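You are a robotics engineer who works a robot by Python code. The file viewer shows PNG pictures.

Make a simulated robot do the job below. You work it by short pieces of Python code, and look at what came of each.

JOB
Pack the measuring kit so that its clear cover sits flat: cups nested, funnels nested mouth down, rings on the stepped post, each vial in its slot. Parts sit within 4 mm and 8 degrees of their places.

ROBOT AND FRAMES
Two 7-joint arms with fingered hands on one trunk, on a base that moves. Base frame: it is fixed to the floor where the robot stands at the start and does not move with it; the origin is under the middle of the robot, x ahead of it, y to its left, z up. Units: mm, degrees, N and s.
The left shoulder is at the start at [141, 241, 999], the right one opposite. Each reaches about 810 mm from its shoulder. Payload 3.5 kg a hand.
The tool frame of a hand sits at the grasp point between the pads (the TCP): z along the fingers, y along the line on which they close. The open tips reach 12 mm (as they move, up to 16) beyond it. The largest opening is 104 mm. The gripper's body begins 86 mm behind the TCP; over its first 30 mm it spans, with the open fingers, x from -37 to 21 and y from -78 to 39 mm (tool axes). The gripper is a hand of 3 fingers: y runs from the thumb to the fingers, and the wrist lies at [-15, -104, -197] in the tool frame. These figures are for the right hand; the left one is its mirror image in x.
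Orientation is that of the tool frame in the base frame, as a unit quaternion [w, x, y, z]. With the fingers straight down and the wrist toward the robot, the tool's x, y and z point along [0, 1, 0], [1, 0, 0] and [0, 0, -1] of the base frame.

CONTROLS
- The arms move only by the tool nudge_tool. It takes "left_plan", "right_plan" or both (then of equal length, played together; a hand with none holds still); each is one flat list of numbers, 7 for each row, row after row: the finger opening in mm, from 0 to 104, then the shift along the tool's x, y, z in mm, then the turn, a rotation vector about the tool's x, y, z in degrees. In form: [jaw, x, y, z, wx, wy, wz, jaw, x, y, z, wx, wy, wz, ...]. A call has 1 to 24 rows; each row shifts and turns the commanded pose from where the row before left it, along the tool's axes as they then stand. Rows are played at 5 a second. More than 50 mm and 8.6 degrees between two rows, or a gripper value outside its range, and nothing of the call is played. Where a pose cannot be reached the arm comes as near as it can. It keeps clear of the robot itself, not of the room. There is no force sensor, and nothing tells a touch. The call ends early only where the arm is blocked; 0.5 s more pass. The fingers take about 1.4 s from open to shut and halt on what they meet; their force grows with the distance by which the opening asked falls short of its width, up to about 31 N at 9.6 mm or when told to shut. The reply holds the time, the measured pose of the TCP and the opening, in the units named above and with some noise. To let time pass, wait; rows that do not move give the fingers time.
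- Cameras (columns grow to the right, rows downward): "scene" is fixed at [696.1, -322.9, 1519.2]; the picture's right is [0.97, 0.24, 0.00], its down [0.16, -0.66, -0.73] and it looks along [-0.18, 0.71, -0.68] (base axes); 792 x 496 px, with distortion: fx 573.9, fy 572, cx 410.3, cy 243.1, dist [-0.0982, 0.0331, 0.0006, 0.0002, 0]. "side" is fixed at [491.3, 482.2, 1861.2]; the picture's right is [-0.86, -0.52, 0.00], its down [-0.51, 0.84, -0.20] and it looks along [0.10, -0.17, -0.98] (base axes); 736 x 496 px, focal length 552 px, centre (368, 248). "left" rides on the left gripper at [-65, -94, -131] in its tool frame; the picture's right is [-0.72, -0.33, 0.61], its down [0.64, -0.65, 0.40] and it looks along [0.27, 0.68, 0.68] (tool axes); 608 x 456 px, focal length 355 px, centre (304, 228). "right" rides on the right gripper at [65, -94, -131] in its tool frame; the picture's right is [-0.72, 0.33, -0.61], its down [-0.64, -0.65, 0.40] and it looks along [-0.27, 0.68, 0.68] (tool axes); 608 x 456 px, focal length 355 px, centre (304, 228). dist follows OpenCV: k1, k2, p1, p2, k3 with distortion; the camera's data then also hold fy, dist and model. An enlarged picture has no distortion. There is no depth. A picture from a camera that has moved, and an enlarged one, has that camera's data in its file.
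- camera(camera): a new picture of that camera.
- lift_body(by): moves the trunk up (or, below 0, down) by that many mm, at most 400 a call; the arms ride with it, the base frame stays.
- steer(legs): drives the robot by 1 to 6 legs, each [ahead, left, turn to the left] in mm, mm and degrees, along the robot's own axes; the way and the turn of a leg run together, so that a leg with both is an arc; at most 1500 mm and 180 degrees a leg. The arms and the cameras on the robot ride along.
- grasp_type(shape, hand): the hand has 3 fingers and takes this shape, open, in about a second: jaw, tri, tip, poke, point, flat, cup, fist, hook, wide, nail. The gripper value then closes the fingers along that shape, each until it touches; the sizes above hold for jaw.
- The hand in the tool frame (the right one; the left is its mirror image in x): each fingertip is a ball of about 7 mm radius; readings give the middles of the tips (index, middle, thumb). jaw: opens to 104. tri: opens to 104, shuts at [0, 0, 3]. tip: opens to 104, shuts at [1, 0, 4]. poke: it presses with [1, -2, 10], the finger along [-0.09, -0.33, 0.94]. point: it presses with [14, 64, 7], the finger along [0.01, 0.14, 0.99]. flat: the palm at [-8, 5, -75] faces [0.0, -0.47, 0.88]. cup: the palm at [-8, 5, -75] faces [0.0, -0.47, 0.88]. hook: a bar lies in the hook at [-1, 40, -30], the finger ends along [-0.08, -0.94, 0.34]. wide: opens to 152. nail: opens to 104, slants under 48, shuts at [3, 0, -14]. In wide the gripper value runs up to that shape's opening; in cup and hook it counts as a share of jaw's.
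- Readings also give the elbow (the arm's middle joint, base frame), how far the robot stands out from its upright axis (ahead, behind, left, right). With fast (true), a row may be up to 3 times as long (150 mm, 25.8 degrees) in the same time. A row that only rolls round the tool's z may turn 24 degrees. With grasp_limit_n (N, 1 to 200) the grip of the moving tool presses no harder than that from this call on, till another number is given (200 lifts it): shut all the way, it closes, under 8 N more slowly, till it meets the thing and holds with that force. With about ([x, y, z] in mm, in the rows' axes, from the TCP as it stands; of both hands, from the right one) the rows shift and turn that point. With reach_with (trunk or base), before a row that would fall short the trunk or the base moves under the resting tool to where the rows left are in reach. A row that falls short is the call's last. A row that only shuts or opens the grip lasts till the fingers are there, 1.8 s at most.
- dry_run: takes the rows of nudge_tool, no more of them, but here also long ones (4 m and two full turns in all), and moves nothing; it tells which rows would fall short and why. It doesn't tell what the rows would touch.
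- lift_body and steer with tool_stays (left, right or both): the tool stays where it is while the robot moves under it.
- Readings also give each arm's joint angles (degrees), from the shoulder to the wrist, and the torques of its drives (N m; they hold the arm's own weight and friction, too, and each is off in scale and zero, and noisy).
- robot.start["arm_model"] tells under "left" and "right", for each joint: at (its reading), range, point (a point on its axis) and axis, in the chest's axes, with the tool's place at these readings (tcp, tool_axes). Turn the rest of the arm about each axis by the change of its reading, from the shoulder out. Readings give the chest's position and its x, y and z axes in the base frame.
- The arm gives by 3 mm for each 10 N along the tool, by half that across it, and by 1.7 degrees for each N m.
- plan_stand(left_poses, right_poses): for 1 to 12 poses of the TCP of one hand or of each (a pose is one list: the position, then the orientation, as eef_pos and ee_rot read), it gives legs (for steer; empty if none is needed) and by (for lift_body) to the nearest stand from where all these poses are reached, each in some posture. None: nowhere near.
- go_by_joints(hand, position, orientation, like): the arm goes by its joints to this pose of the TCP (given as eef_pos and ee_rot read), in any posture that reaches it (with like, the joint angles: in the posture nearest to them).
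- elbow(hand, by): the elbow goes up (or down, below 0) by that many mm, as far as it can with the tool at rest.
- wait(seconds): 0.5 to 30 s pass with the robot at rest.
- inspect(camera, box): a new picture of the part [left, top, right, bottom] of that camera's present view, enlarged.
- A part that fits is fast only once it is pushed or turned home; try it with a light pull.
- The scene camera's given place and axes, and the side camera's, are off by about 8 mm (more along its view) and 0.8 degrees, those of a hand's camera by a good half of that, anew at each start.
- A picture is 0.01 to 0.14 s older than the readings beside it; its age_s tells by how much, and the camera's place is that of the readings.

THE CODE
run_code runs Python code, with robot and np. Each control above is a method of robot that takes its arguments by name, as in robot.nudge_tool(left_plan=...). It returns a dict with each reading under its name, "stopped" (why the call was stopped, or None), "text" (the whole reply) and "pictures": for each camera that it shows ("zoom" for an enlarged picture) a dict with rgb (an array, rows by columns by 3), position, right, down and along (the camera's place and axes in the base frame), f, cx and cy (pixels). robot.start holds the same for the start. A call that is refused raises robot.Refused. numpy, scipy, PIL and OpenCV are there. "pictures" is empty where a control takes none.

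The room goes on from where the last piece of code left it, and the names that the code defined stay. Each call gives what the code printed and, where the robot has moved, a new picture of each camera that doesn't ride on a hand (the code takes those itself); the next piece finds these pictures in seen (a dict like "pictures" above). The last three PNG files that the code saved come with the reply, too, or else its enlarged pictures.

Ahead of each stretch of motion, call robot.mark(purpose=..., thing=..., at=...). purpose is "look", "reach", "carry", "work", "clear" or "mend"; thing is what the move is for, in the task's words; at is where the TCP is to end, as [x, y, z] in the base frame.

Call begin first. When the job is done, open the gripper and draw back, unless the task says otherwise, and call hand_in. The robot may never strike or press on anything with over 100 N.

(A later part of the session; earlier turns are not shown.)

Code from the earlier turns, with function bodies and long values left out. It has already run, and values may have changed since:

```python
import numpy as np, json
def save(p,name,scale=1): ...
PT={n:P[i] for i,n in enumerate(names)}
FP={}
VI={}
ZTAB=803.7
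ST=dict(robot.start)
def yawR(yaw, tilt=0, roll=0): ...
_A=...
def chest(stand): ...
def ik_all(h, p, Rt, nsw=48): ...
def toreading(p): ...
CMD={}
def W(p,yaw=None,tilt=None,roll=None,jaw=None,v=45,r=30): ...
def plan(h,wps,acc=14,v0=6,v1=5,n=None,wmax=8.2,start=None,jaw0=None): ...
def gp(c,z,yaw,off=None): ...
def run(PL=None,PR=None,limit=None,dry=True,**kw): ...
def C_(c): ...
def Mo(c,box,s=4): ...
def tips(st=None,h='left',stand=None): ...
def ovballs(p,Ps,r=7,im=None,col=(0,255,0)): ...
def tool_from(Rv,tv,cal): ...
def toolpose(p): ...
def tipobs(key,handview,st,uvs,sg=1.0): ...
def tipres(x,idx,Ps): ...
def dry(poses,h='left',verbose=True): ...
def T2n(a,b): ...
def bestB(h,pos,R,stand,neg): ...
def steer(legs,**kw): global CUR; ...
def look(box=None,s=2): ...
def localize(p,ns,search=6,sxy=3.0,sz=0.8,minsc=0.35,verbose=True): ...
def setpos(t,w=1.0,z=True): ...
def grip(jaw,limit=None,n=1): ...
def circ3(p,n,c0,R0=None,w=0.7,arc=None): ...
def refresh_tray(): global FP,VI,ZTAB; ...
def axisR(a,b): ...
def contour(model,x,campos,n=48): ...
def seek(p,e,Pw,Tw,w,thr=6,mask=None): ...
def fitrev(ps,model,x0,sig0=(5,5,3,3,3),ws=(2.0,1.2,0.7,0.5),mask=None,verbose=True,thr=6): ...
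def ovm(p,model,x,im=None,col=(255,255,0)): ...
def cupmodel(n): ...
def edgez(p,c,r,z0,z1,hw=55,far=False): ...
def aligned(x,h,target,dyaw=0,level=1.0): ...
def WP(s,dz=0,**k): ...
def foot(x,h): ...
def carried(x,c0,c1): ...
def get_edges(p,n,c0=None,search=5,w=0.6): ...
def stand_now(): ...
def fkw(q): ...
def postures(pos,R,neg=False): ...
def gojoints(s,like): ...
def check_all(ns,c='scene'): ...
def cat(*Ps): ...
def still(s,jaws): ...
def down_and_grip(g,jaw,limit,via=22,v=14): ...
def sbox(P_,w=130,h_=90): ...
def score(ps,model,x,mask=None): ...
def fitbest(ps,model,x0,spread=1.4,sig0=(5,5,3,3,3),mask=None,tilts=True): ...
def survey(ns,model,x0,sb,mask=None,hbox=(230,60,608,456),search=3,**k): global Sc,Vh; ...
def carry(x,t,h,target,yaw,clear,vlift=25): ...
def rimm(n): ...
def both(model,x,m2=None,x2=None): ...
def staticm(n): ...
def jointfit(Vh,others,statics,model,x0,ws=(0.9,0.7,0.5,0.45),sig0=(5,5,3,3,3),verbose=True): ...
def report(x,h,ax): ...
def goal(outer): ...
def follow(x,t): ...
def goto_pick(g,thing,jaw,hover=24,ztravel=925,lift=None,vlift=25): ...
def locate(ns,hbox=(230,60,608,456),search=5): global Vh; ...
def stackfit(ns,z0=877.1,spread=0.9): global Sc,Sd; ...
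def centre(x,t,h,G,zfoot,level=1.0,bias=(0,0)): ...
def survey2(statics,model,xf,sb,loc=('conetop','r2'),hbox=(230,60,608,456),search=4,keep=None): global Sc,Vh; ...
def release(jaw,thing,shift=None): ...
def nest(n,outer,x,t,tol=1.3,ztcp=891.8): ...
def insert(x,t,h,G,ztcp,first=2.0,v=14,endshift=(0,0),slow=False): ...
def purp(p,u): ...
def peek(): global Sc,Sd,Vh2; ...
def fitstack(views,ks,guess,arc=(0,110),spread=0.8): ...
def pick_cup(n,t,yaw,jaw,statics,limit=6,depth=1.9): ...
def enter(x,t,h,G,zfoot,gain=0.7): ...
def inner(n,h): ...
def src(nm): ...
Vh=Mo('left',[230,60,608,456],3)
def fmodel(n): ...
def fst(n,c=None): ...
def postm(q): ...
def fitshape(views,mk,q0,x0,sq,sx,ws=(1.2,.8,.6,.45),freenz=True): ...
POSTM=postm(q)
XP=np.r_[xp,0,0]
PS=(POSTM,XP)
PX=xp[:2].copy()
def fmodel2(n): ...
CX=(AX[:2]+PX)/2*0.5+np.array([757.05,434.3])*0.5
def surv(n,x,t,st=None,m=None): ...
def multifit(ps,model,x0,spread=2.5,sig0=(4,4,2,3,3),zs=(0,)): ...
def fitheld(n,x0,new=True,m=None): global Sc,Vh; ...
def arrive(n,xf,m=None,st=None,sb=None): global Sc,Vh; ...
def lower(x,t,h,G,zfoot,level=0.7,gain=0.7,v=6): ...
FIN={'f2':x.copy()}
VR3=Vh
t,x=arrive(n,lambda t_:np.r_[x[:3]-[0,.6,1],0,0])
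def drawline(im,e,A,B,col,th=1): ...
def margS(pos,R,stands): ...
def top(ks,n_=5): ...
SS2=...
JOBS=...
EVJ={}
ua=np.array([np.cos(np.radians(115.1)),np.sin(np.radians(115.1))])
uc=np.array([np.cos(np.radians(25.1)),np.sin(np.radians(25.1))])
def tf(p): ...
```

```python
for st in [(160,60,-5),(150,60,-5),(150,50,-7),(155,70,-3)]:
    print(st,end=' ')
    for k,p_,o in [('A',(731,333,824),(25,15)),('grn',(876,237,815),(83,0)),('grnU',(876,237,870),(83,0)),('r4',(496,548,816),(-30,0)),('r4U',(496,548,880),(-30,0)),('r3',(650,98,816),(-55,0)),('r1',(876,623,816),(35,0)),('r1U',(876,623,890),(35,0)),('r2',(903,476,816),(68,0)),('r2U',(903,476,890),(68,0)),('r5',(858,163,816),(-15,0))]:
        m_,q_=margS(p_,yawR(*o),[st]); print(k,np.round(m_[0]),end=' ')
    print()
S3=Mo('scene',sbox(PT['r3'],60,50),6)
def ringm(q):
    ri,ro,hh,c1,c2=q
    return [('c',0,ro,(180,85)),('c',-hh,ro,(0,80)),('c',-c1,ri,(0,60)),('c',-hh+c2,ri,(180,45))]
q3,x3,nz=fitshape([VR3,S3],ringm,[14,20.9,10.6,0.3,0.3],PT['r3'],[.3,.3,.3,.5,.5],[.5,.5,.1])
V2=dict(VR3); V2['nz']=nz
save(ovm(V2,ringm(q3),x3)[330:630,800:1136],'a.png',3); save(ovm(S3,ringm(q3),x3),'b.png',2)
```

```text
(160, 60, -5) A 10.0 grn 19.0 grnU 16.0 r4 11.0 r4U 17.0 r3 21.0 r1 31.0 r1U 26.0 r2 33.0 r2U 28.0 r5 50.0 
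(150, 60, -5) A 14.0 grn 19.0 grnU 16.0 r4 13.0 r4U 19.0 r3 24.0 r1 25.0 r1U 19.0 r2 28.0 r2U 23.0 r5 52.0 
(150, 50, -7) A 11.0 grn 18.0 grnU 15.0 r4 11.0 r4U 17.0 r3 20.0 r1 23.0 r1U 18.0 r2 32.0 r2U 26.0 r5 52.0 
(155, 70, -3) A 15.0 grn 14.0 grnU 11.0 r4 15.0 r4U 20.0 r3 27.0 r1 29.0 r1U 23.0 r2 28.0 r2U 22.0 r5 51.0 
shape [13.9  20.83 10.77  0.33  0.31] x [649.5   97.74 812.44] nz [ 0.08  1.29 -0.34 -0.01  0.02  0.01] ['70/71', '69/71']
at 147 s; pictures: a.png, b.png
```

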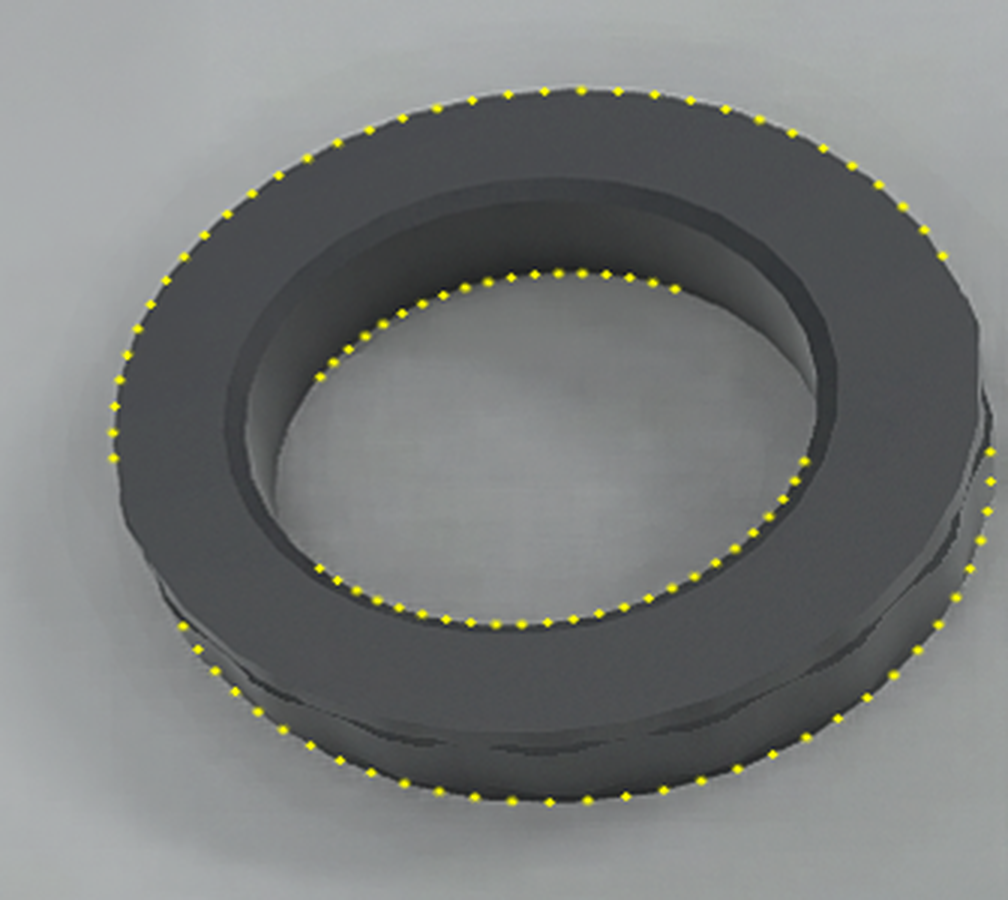

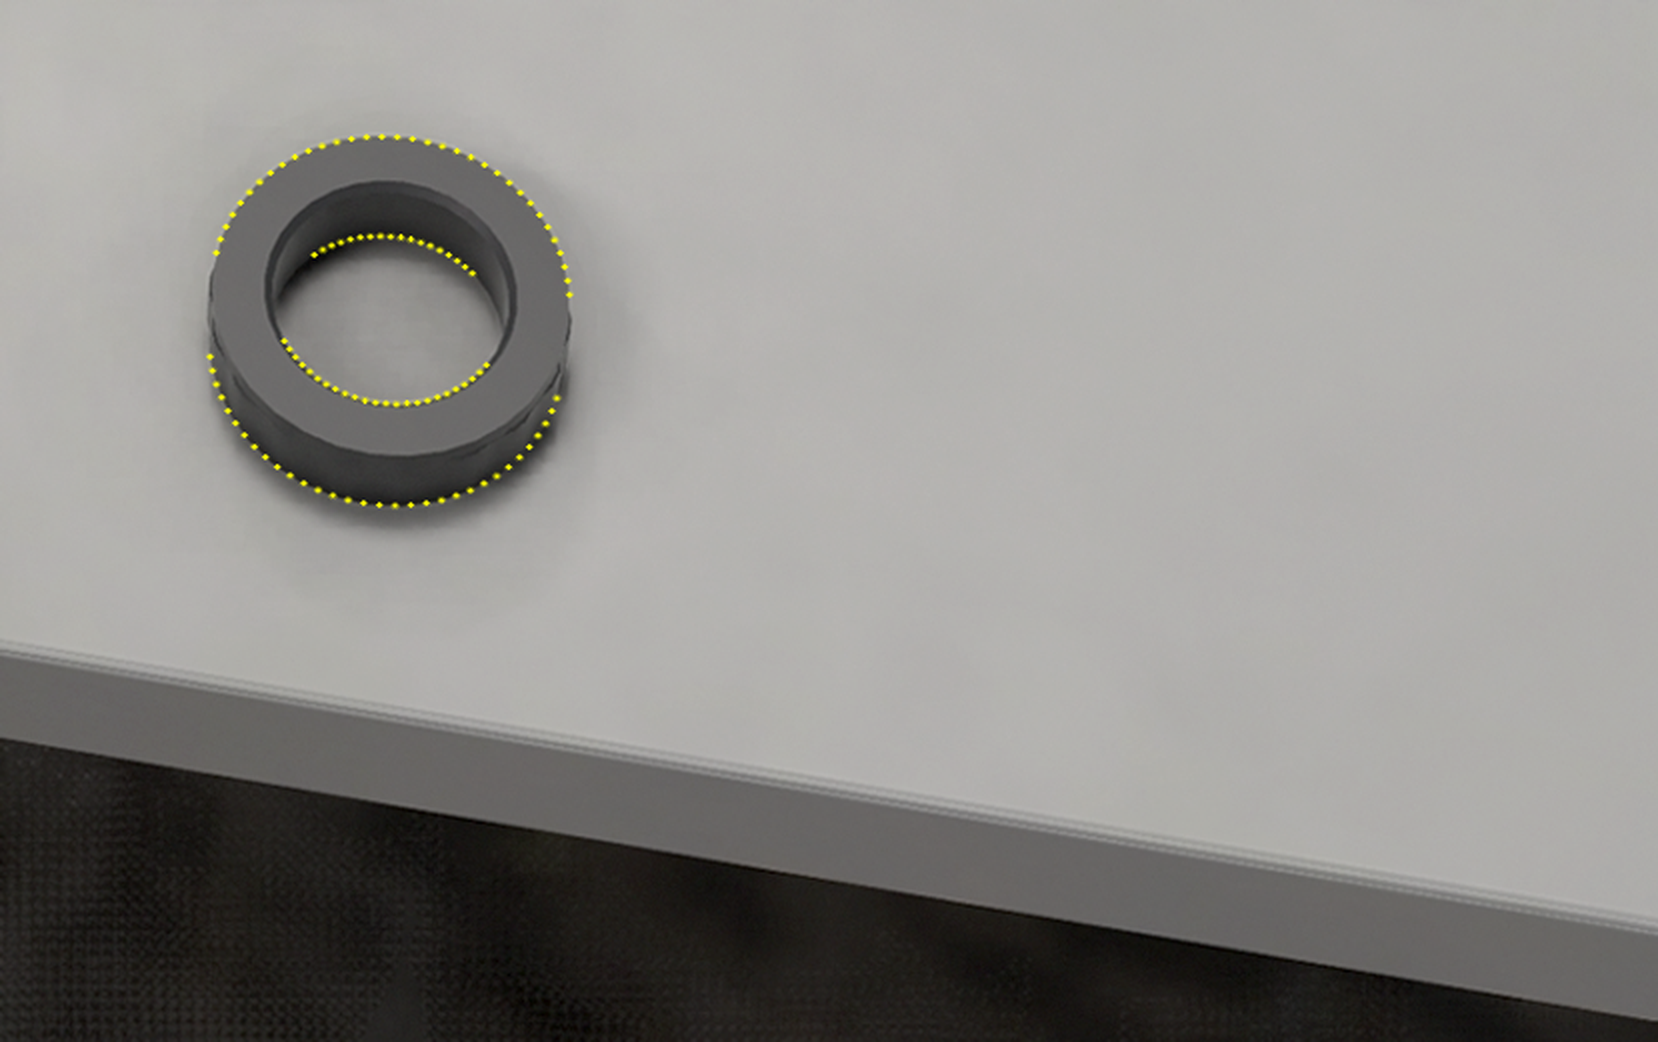

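```python
HR=10.8
def rmodel(n):
    k=int(n[1])-1; ri=6.9+3.5*k; return ringm([ri,ri+6.95,HR,0.33,0.31])
def rst(n,c=None): return (rmodel(n),np.r_[PT[n] if c is None else c,0,0])
check_all(['r1','r2','r3','r4','r5'])
CMD['left'][:3]=t[:3]
n='r5'; GO=np.array([0,-1.0,0]); g=np.r_[gp(PT[n],ZTAB+12.6,-10),-10,0,0]
robot.mark(purpose='reach',thing='largest ring',at=list(toreading(g[:3])))
c=CMD['left'].copy(); up=c.copy(); up[2]=912; up[4:]=0
run(plan('left',[WP(up,v=25,r=22),W([790,340,912],0,0,0,jaw=76,v=40)],v1=6))
st=ST['robot x, y, heading']; a=np.radians(st[2]); d=np.array([153,62])-st[:2]
r=steer([[float(d@[np.cos(a),np.sin(a)]),float(d@[-np.sin(a),np.cos(a)]),0]],tool_stays='left')
print(CMD, ST['right_eef_pos'])
```

```text
r1:0.2(0.74) r2:0.2(0.69) r3:0.2(0.84) r4:0.3(0.71) r5:0.0(0.85)
left t 148.7 cmd [790. 340. 912.   0.   0.   0.] meas-cmd [ 1.18 -0.48  0.6  -0.13 -0.16  0.  ] w 76.7 
   q [110.4, 35.9, -63.1, 51.5, 62.0, -75.9, 16.5] elbow [429.2, 406.7, 1016.7] chest z 1007.8
stand [150.4, 64.3, -5.0] chest [272.2, 53.8, 1005.9] t 152.6 stopped None
left t 152.6 pos [791.7, 337.9, 912.2] yaw 0.0 z [-0.  0. -1.] w 76.7 q [103.8, 61.5, -60.7, 106.3, 66.7, -88.2, 44.4] stopped None
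{'left': array([792.28, 338.92, 912.2 ,  -0.13,   0.  ,   0.  ]), 'right': array([ 529.64, -354.9 , 1021.5 ,   -5.23,    0.  ,    0.  ])} [530.6, -356.5, 1021.5]
at 153 s; pictures: scene, side, 1158_zoom.png, 1159_zoom.png
```

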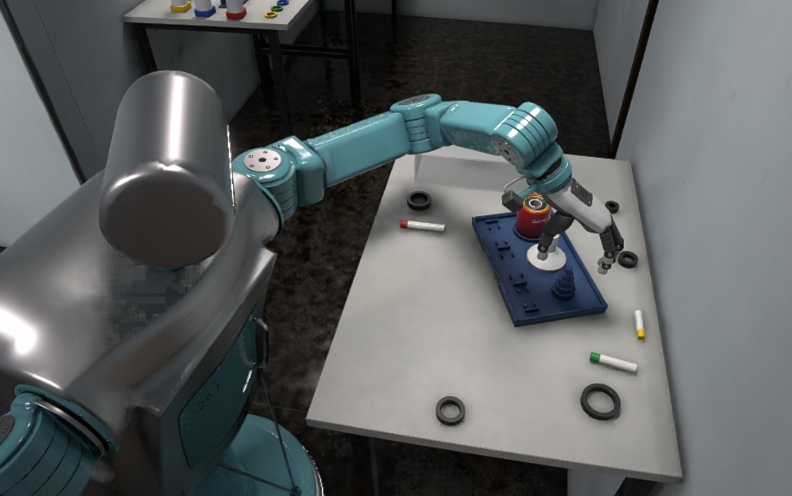

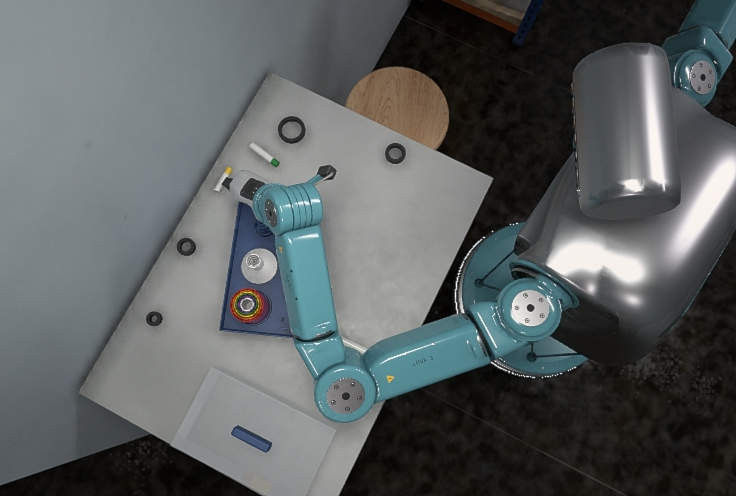

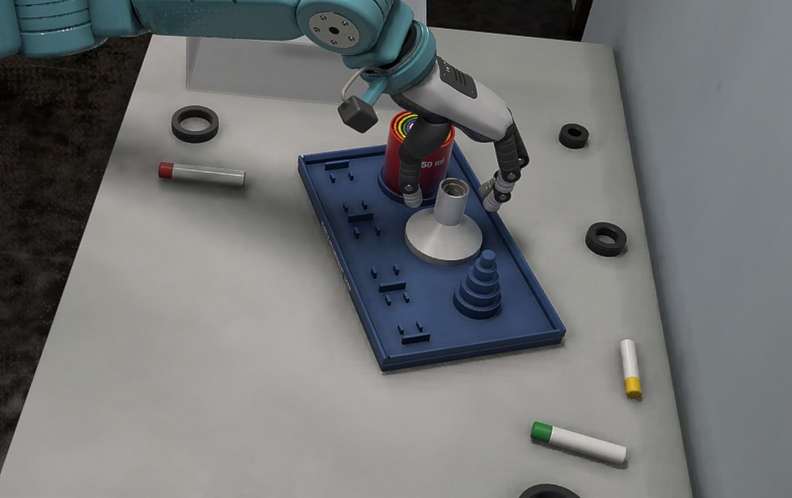

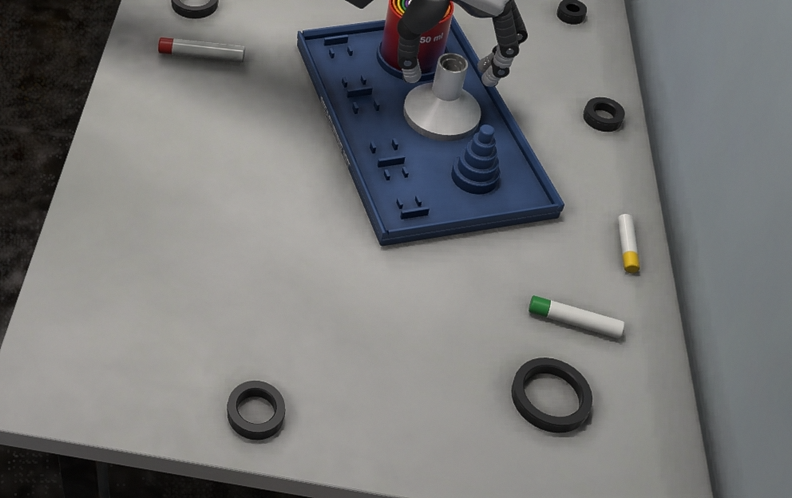

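```python
t=locate(['r5'],hbox=(200,0,608,456),search=8)
t,_,_=jointfit(Vh,[],[rst('r5'),PS],None,np.zeros(5),ws=(1.6,.9,.6,.45))
save(ovm(Vh,POSTM,XP,ovm(Vh,*rst('r5'))),'a.png')
```

```text
r5 [0.2 1.7] 0.87
   nz [ 0.04 -1.67 -0.15  0.01 -0.   -0.01] cost 1.2 tool [790.95 338.05 912.55  -0.27  -0.01   0.02] tool-cmd [-1.32 -0.87  0.35 -0.15 -0.01  0.02]
   joint nz [-0.78 -1.06  0.41 -0.05  0.    0.03] x [0. 0. 0. 0. 0.] inl ['70/71', '157/205'] score 210 
   tool [790.27 338.55 913.16  -0.28   0.04  -0.02] tool-cmd [-2.01 -0.37  0.96 -0.15  0.04 -0.02] in tool [-342.08 -789.23  912.74]
at 153 s; pictures: a.png
```

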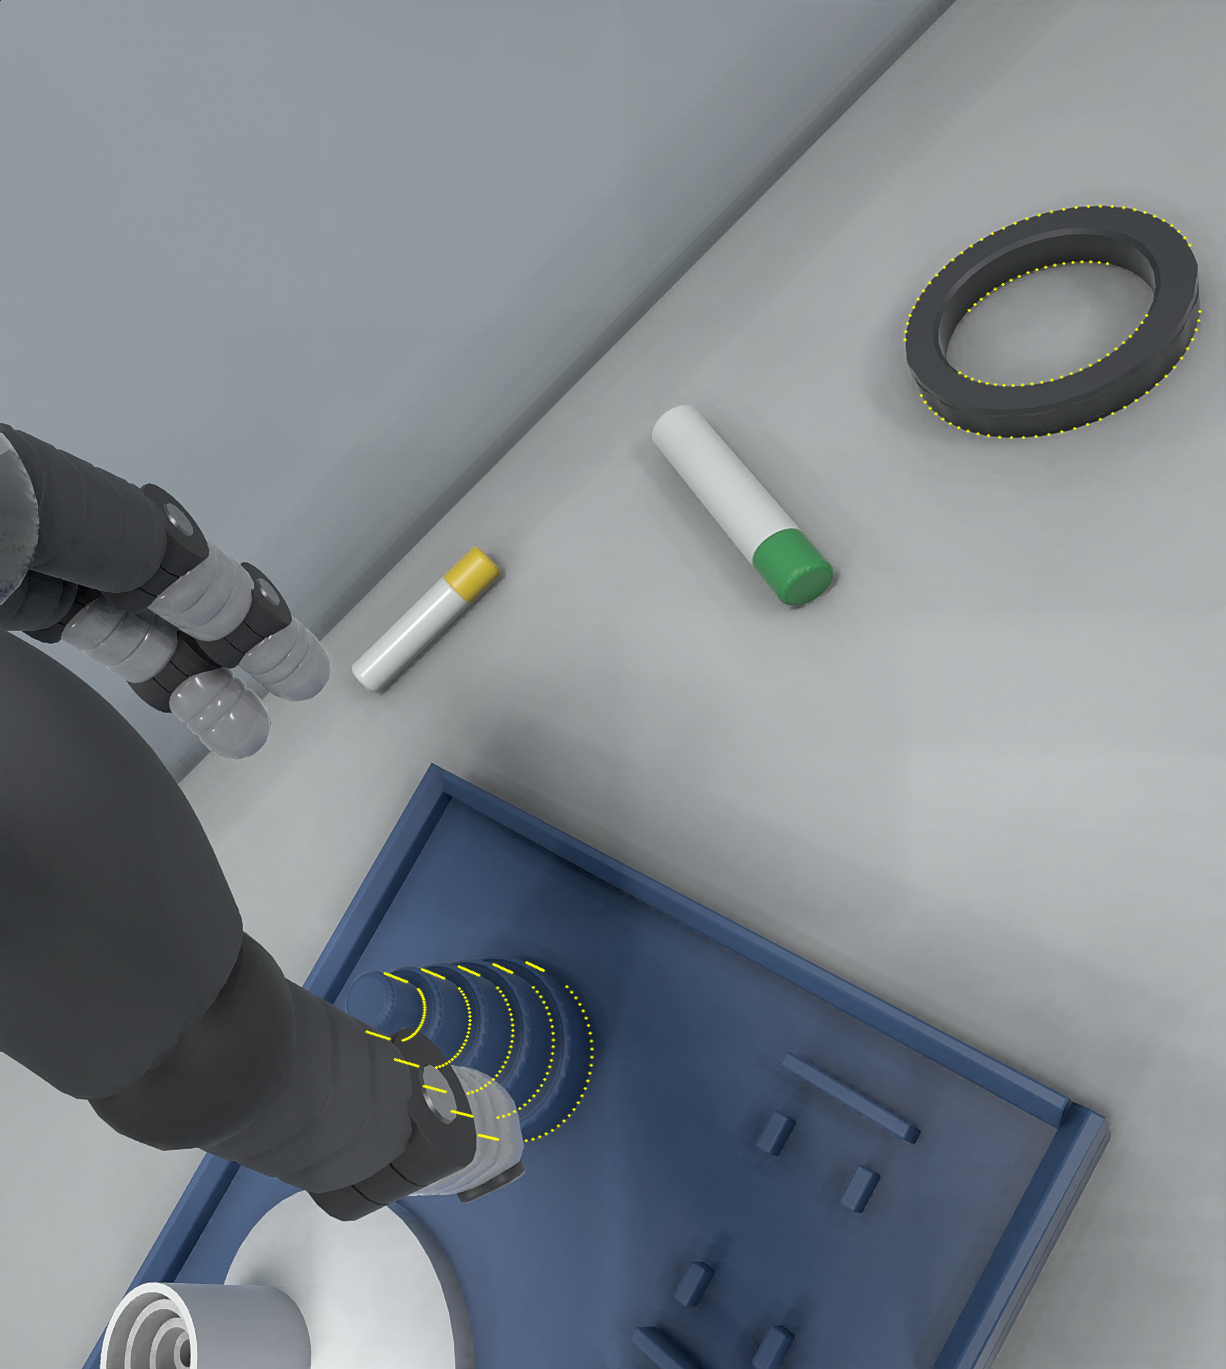

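```python
VA=Vh
CMD['left'][:3]=t[:3]; CMD['left'][3]=t[3]
over=g.copy(); over[2]=880
run(plan('left',[W([815,270,905],-4,v=45,r=30),WP(over,v=45,r=30),WP(g,20,v=14)],v1=4))
def loc_on(sts,names,hbox=(230,60,608,456)):
    t=locate(names,hbox=hbox)
    return jointfit(Vh,[],sts,None,np.zeros(5),ws=(1.6,.9,.6,.45))[0]
t=loc_on([rst(n)],[n]); save(ovm(Vh,*rst(n)),'a.png')
```

```text
left t 155.5 cmd [858.62 162.75 834.37 -10.     0.     0.  ] meas-cmd [ 1.76 -1.78  0.43  0.06 -0.01  0.16] w 76.7 
   q [99.7, 32.4, -68.9, 88.1, 53.4, -79.8, 46.9] elbow [590.2, 405.2, 963.5] chest z 1006.2
   r5 [-0.3 -1.2] 0.52
   nz [ 0.73  1.18 -0.31  0.   -0.01  0.  ] cost 2.7 tool [859.91 162.25 833.62 -10.     0.16   0.14] tool-cmd [ 1.29 -0.5  -0.75 -0.    0.16  0.14]
   joint nz [-0.03  0.89  0.54  0.01 -0.    0.  ] x [0. 0. 0. 0. 0.] inl ['62/71'] score 61 
   tool [859.15 161.97 834.48 -10.     0.16   0.15] tool-cmd [ 0.53 -0.78  0.11 -0.    0.16  0.15] in tool [-310.83 -820.36  831.33]
at 156 s; pictures: scene, side, a.png
```

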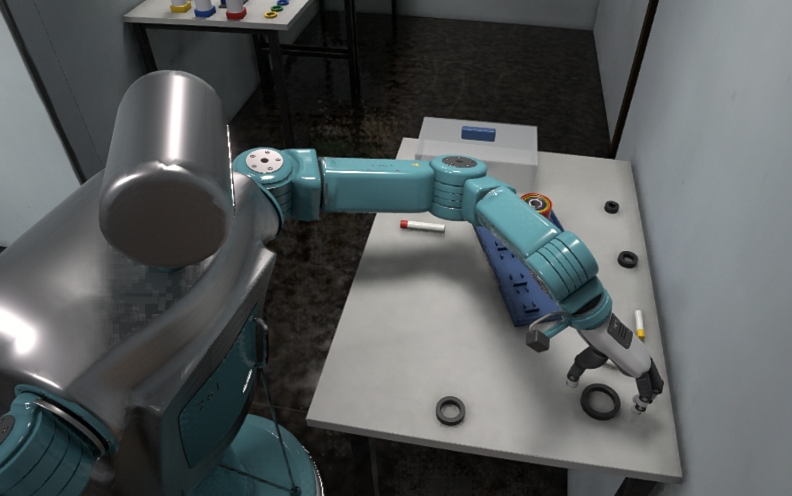

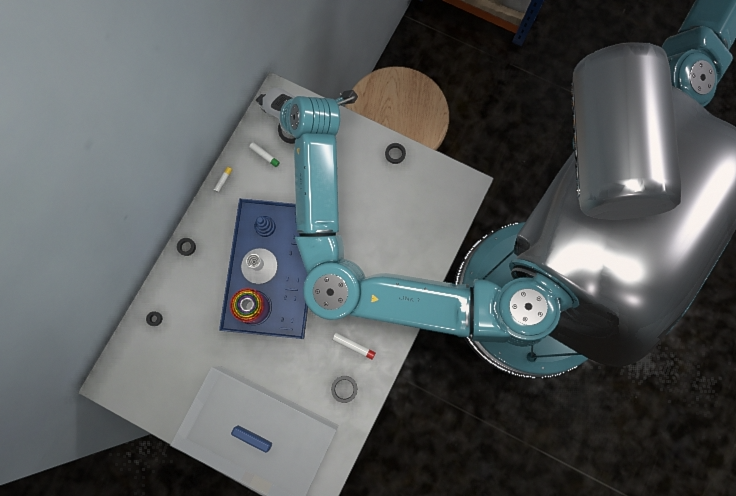

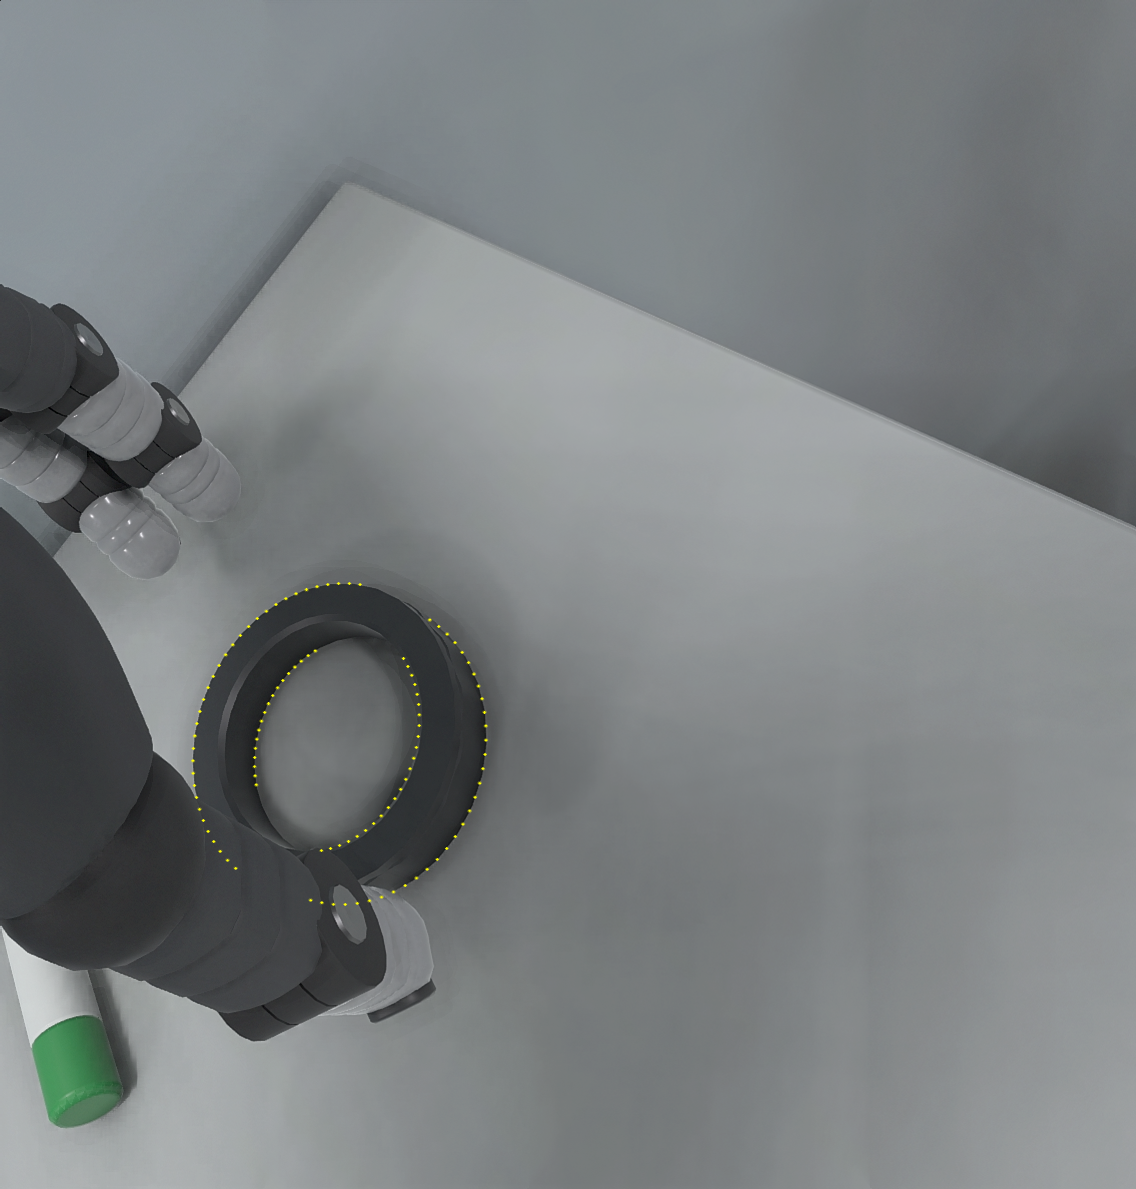

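```python
CMD['left'][:3]=t[:3]
run(plan('left',[WP(g,jaw=68,v=7)],v0=5,v1=2))
print(ST['left_fingertips'],ST['left_joint torques'])
t=loc_on([rst(n)],[n]); Sc=Mo('scene',sbox(PT[n]+[0,0,15]),6); both(rmodel(n),np.r_[PT[n],0,0])
```

```text
left t 156.8 cmd [858.62 162.75 814.37 -10.     0.     0.  ] meas-cmd [-0.23  0.82 -0.77  0.06 -0.1   0.24] w 68.5 
   q [97.5, 32.9, -69.4, 88.6, 51.9, -78.0, 47.4] elbow [586.0, 406.9, 952.3] chest z 1006.2
[[-9.1, 41.6, 3.5], [7.6, 41.1, 3.7], [-0.3, -41.5, 2.3]] [13.61, 0.4, 6.17, 0.97, -0.42, 0.46, 0.03]
   r5 [ 0.7 -0.2] 0.36
   nz [-0.1   0.27 -0.5   0.01 -0.01  0.  ] cost 0.6 tool [858.83 163.41 814.46  -9.86   0.22   0.25] tool-cmd [0.21 0.67 0.09 0.14 0.22 0.25]
   joint nz [-0.33  0.19 -0.15  0.02 -0.03  0.01] x [0. 0. 0. 0. 0.] inl ['57/71'] score 55 
   tool [858.55 163.3  814.75  -9.86   0.2    0.23] tool-cmd [-0.07  0.56  0.38  0.14  0.2   0.23] in tool [-311.15 -820.81  810.58]
at 157 s; pictures: scene, side, a.png, b.png
```

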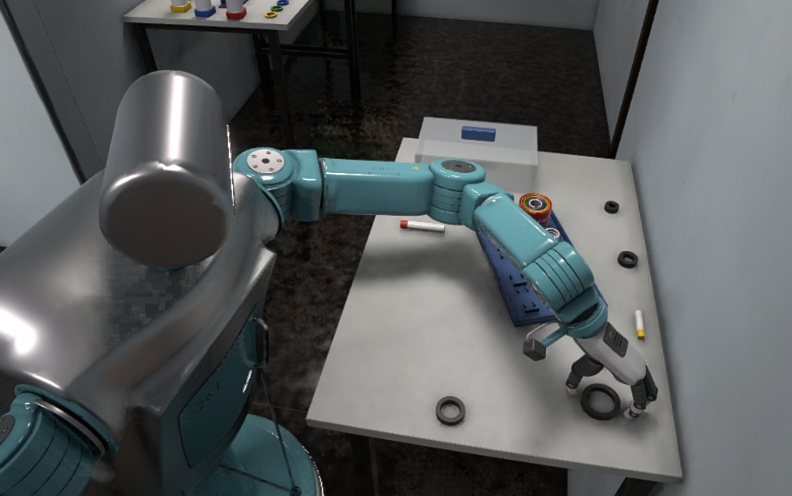

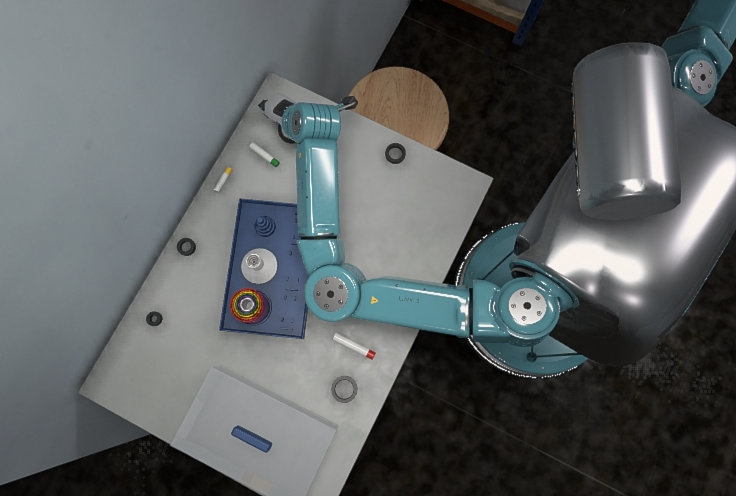

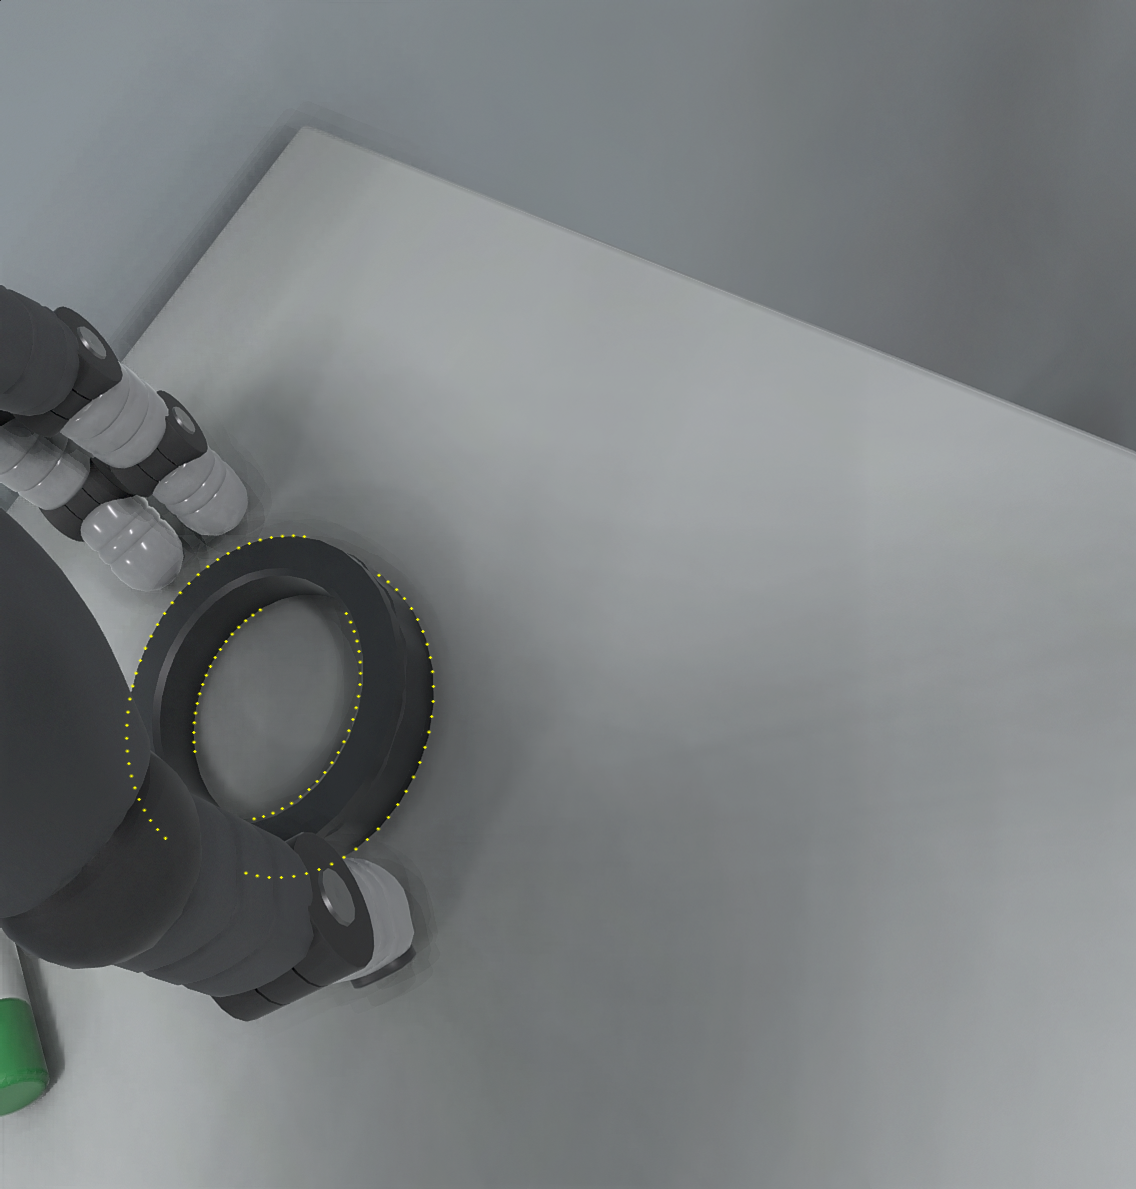

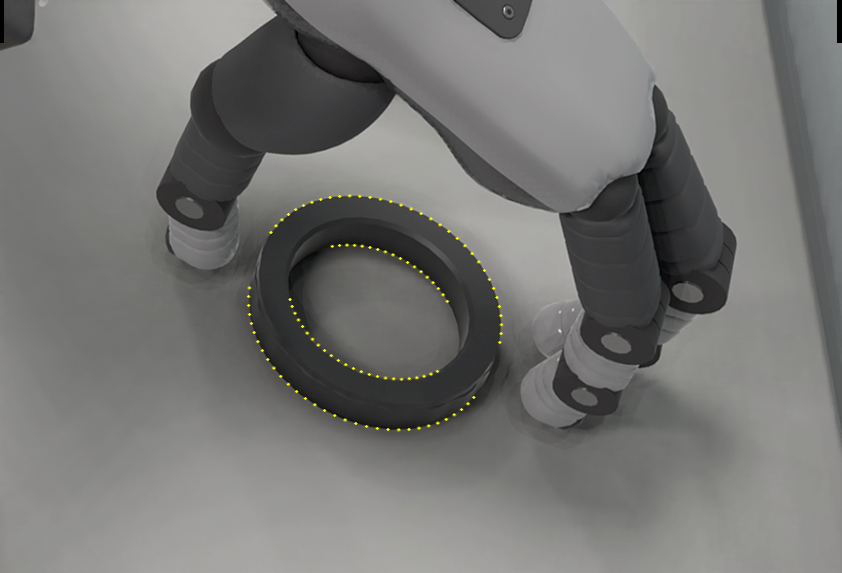

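```python
CMD['left'][:3]=t[:3]; c=CMD['left'].copy(); c2=c.copy(); c2[2]=ZTAB+11.7
run((np.array([c,c2,c2,c2]),[68,68,0]),limit=6)
print(ST['left_fingertips'],ST['left_joint torques'])
h=HR
t,x=fitheld(n,np.r_[PT[n],0,0],m=rmodel(n)); both(rmodel(n),x)
```

```text
left t 158.5 cmd [858.55 163.3  813.47 -10.     0.     0.  ] meas-cmd [-0.76  0.77  0.23  0.06 -0.1   0.24] w 49.3 
   q [97.4, 32.9, -69.4, 88.6, 51.8, -77.9, 47.4] elbow [586.0, 406.9, 952.3] chest z 1006.2
[[-9.4, 29.7, 3.5], [8.2, 30.5, 4.9], [0.5, -33.4, 3.3]] [13.48, 0.81, 6.14, 1.11, -0.43, 0.52, 0.04]
   scores [49, 48, 40, 38, 36, 34] [857.22 163.71 811.7   -0.37  -0.15]
   scores [64, 64, 64, 64, 64, 63] [857.03 163.66 812.37   0.08  -0.1 ]
   joint nz [-1.4   1.35 -0.22  0.02 -0.03  0.01] x [857.03 163.75 812.19  -0.16  -0.22] inl ['53/71', '68/71'] score 109 
   tool [858.1  163.34 814.17  -9.96   0.13   0.24] tool-cmd [-0.45  0.04  0.7   0.04  0.13  0.24] in tool [ 0.2  -1.13  1.97]
at 158 s; pictures: scene, side, a.png, b.png
```

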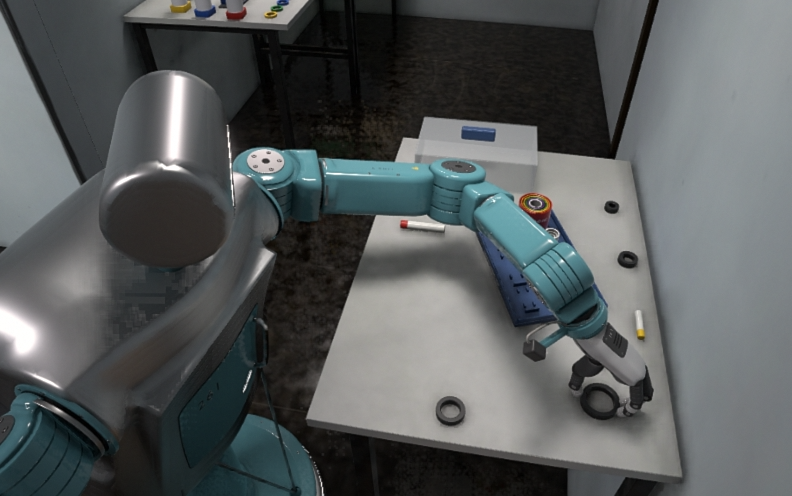

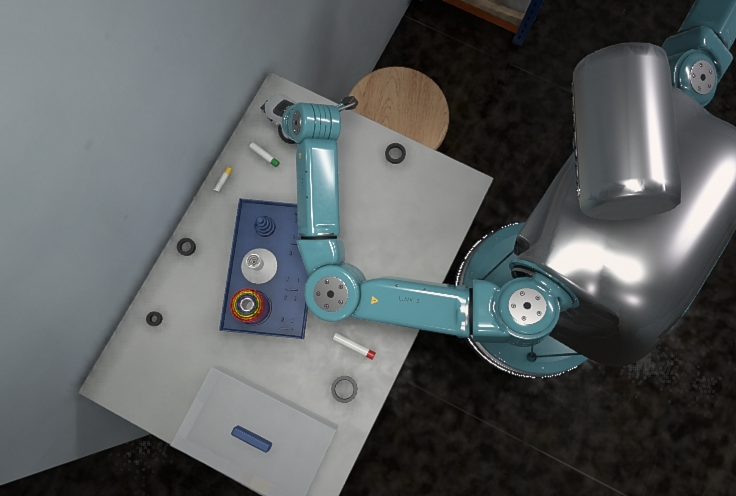

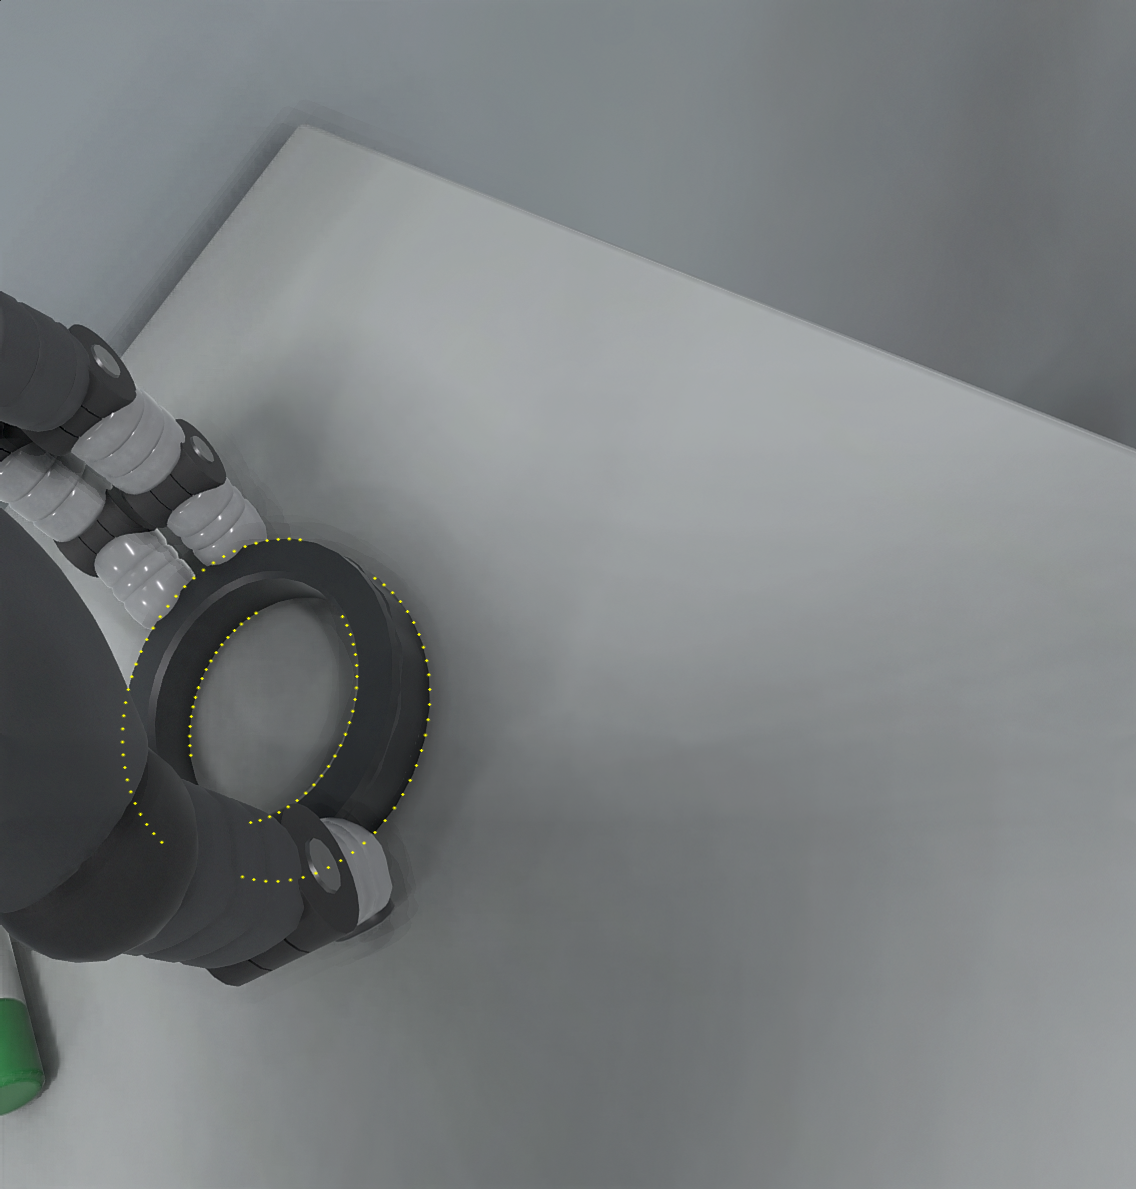

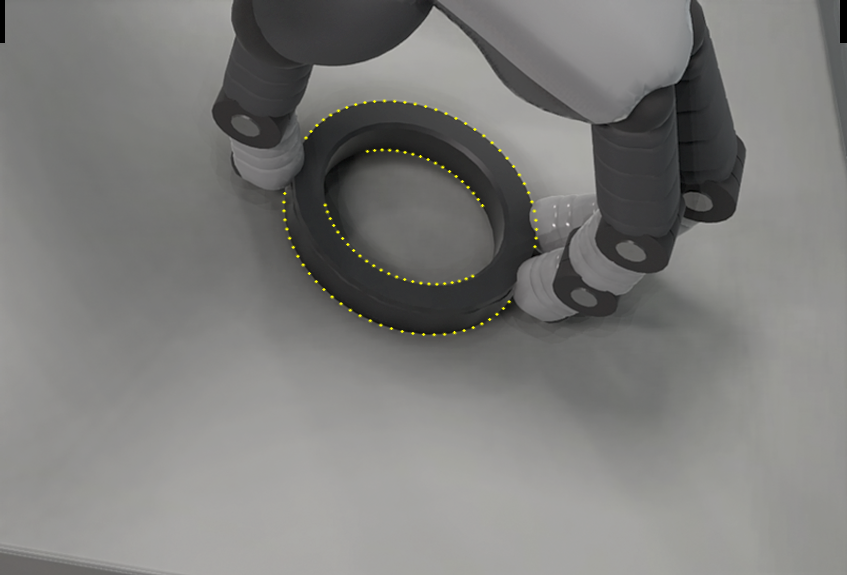

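```python
STEP=[870.37-11.31-11.97*i for i in range(5)]  # seats of r1..r5
SBP=sbox(np.r_[PX,850],150,130)
def arriveR(n,xf,st=None):
    global Vh,Sc
    m=rmodel(n); st=st or [PS]
    Vh=Mo('left',[200,40,608,456],3); Sc=Mo('scene',SBP,6)
    Vh['nz']=np.zeros(6); p_,R_=toolpose(Vh); base=CMD['left'][:3]-p_; best_=None
    for d in [(0,0),(2,0),(-2,0),(0,2),(0,-2)]:
        Vh['nz']=np.r_[base+[d[0],d[1],0],0,0,0]*[.5,.5,.5,1,1,1]+[d[0]/2,d[1]/2,0,0,0,0]
        t,_,sc=jointfit(Vh,[],st,None,np.zeros(5),ws=(1.4,.9,.6,.45),verbose=False)
        if best_ is None or sc>best_[0]: best_=(sc,Vh['nz'].copy(),t)
    Vh['nz']=best_[1]; t=best_[2]
    x=multifit([Vh,Sc],m,xf(t),spread=1.5)
    t,x,_=jointfit(Vh,[Sc],st,m,x,verbose=False); t,x,_=jointfit(Vh,[Sc],st,m,x)
    return t,x
robot.mark(purpose='carry',thing='largest ring',at=list(toreading([PX[0],PX[1],STEP[4]+13])))
xf=carry(x,t,h,np.r_[PX,839.0],20,886,vlift=14)
print(ST['left_fingertips'])
F4=(fmodel('f4'),np.r_[FIN['f4'][:3],0,0])
t,x=arriveR(n,xf); report(x,h,PX); both(rmodel(n),x,POSTM,XP)
```

```text
left t 161.9 cmd [791.85 363.23 851.77  20.    -0.12  -0.24] meas-cmd [-0.22 -0.61 -1.57  0.08  0.07 -0.08] w 48.0 
   q [98.1, 62.6, -65.5, 110.0, 54.9, -90.9, 66.5] elbow [494.7, 533.8, 977.0] chest z 1005.6
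[[-8.9, 28.4, 4.0], [9.4, 30.4, 4.3], [0.5, -33.4, 3.3]]
   scores [99, 99, 99, 98, 96, 75] [789.2  362.07 849.45   0.88  -0.25]
   joint nz [-1.39  0.02 -0.92  0.   -0.04  0.03] x [789.23 362.08 849.47   0.78  -0.25] inl ['165/205', '46/71', '62/71'] score 251 
   tool [791.15 362.64 850.01  20.     0.09  -0.36] tool-cmd [-0.7  -0.59 -1.76 -0.    0.21 -0.12] in tool [ 0.14 -2.    0.54]
foot z 838.67 foot off [-1.64 -0.91] top off [-1.49 -0.96] lean [ 0.78 -0.25]
at 162 s; pictures: scene, side, a.png, b.png
```

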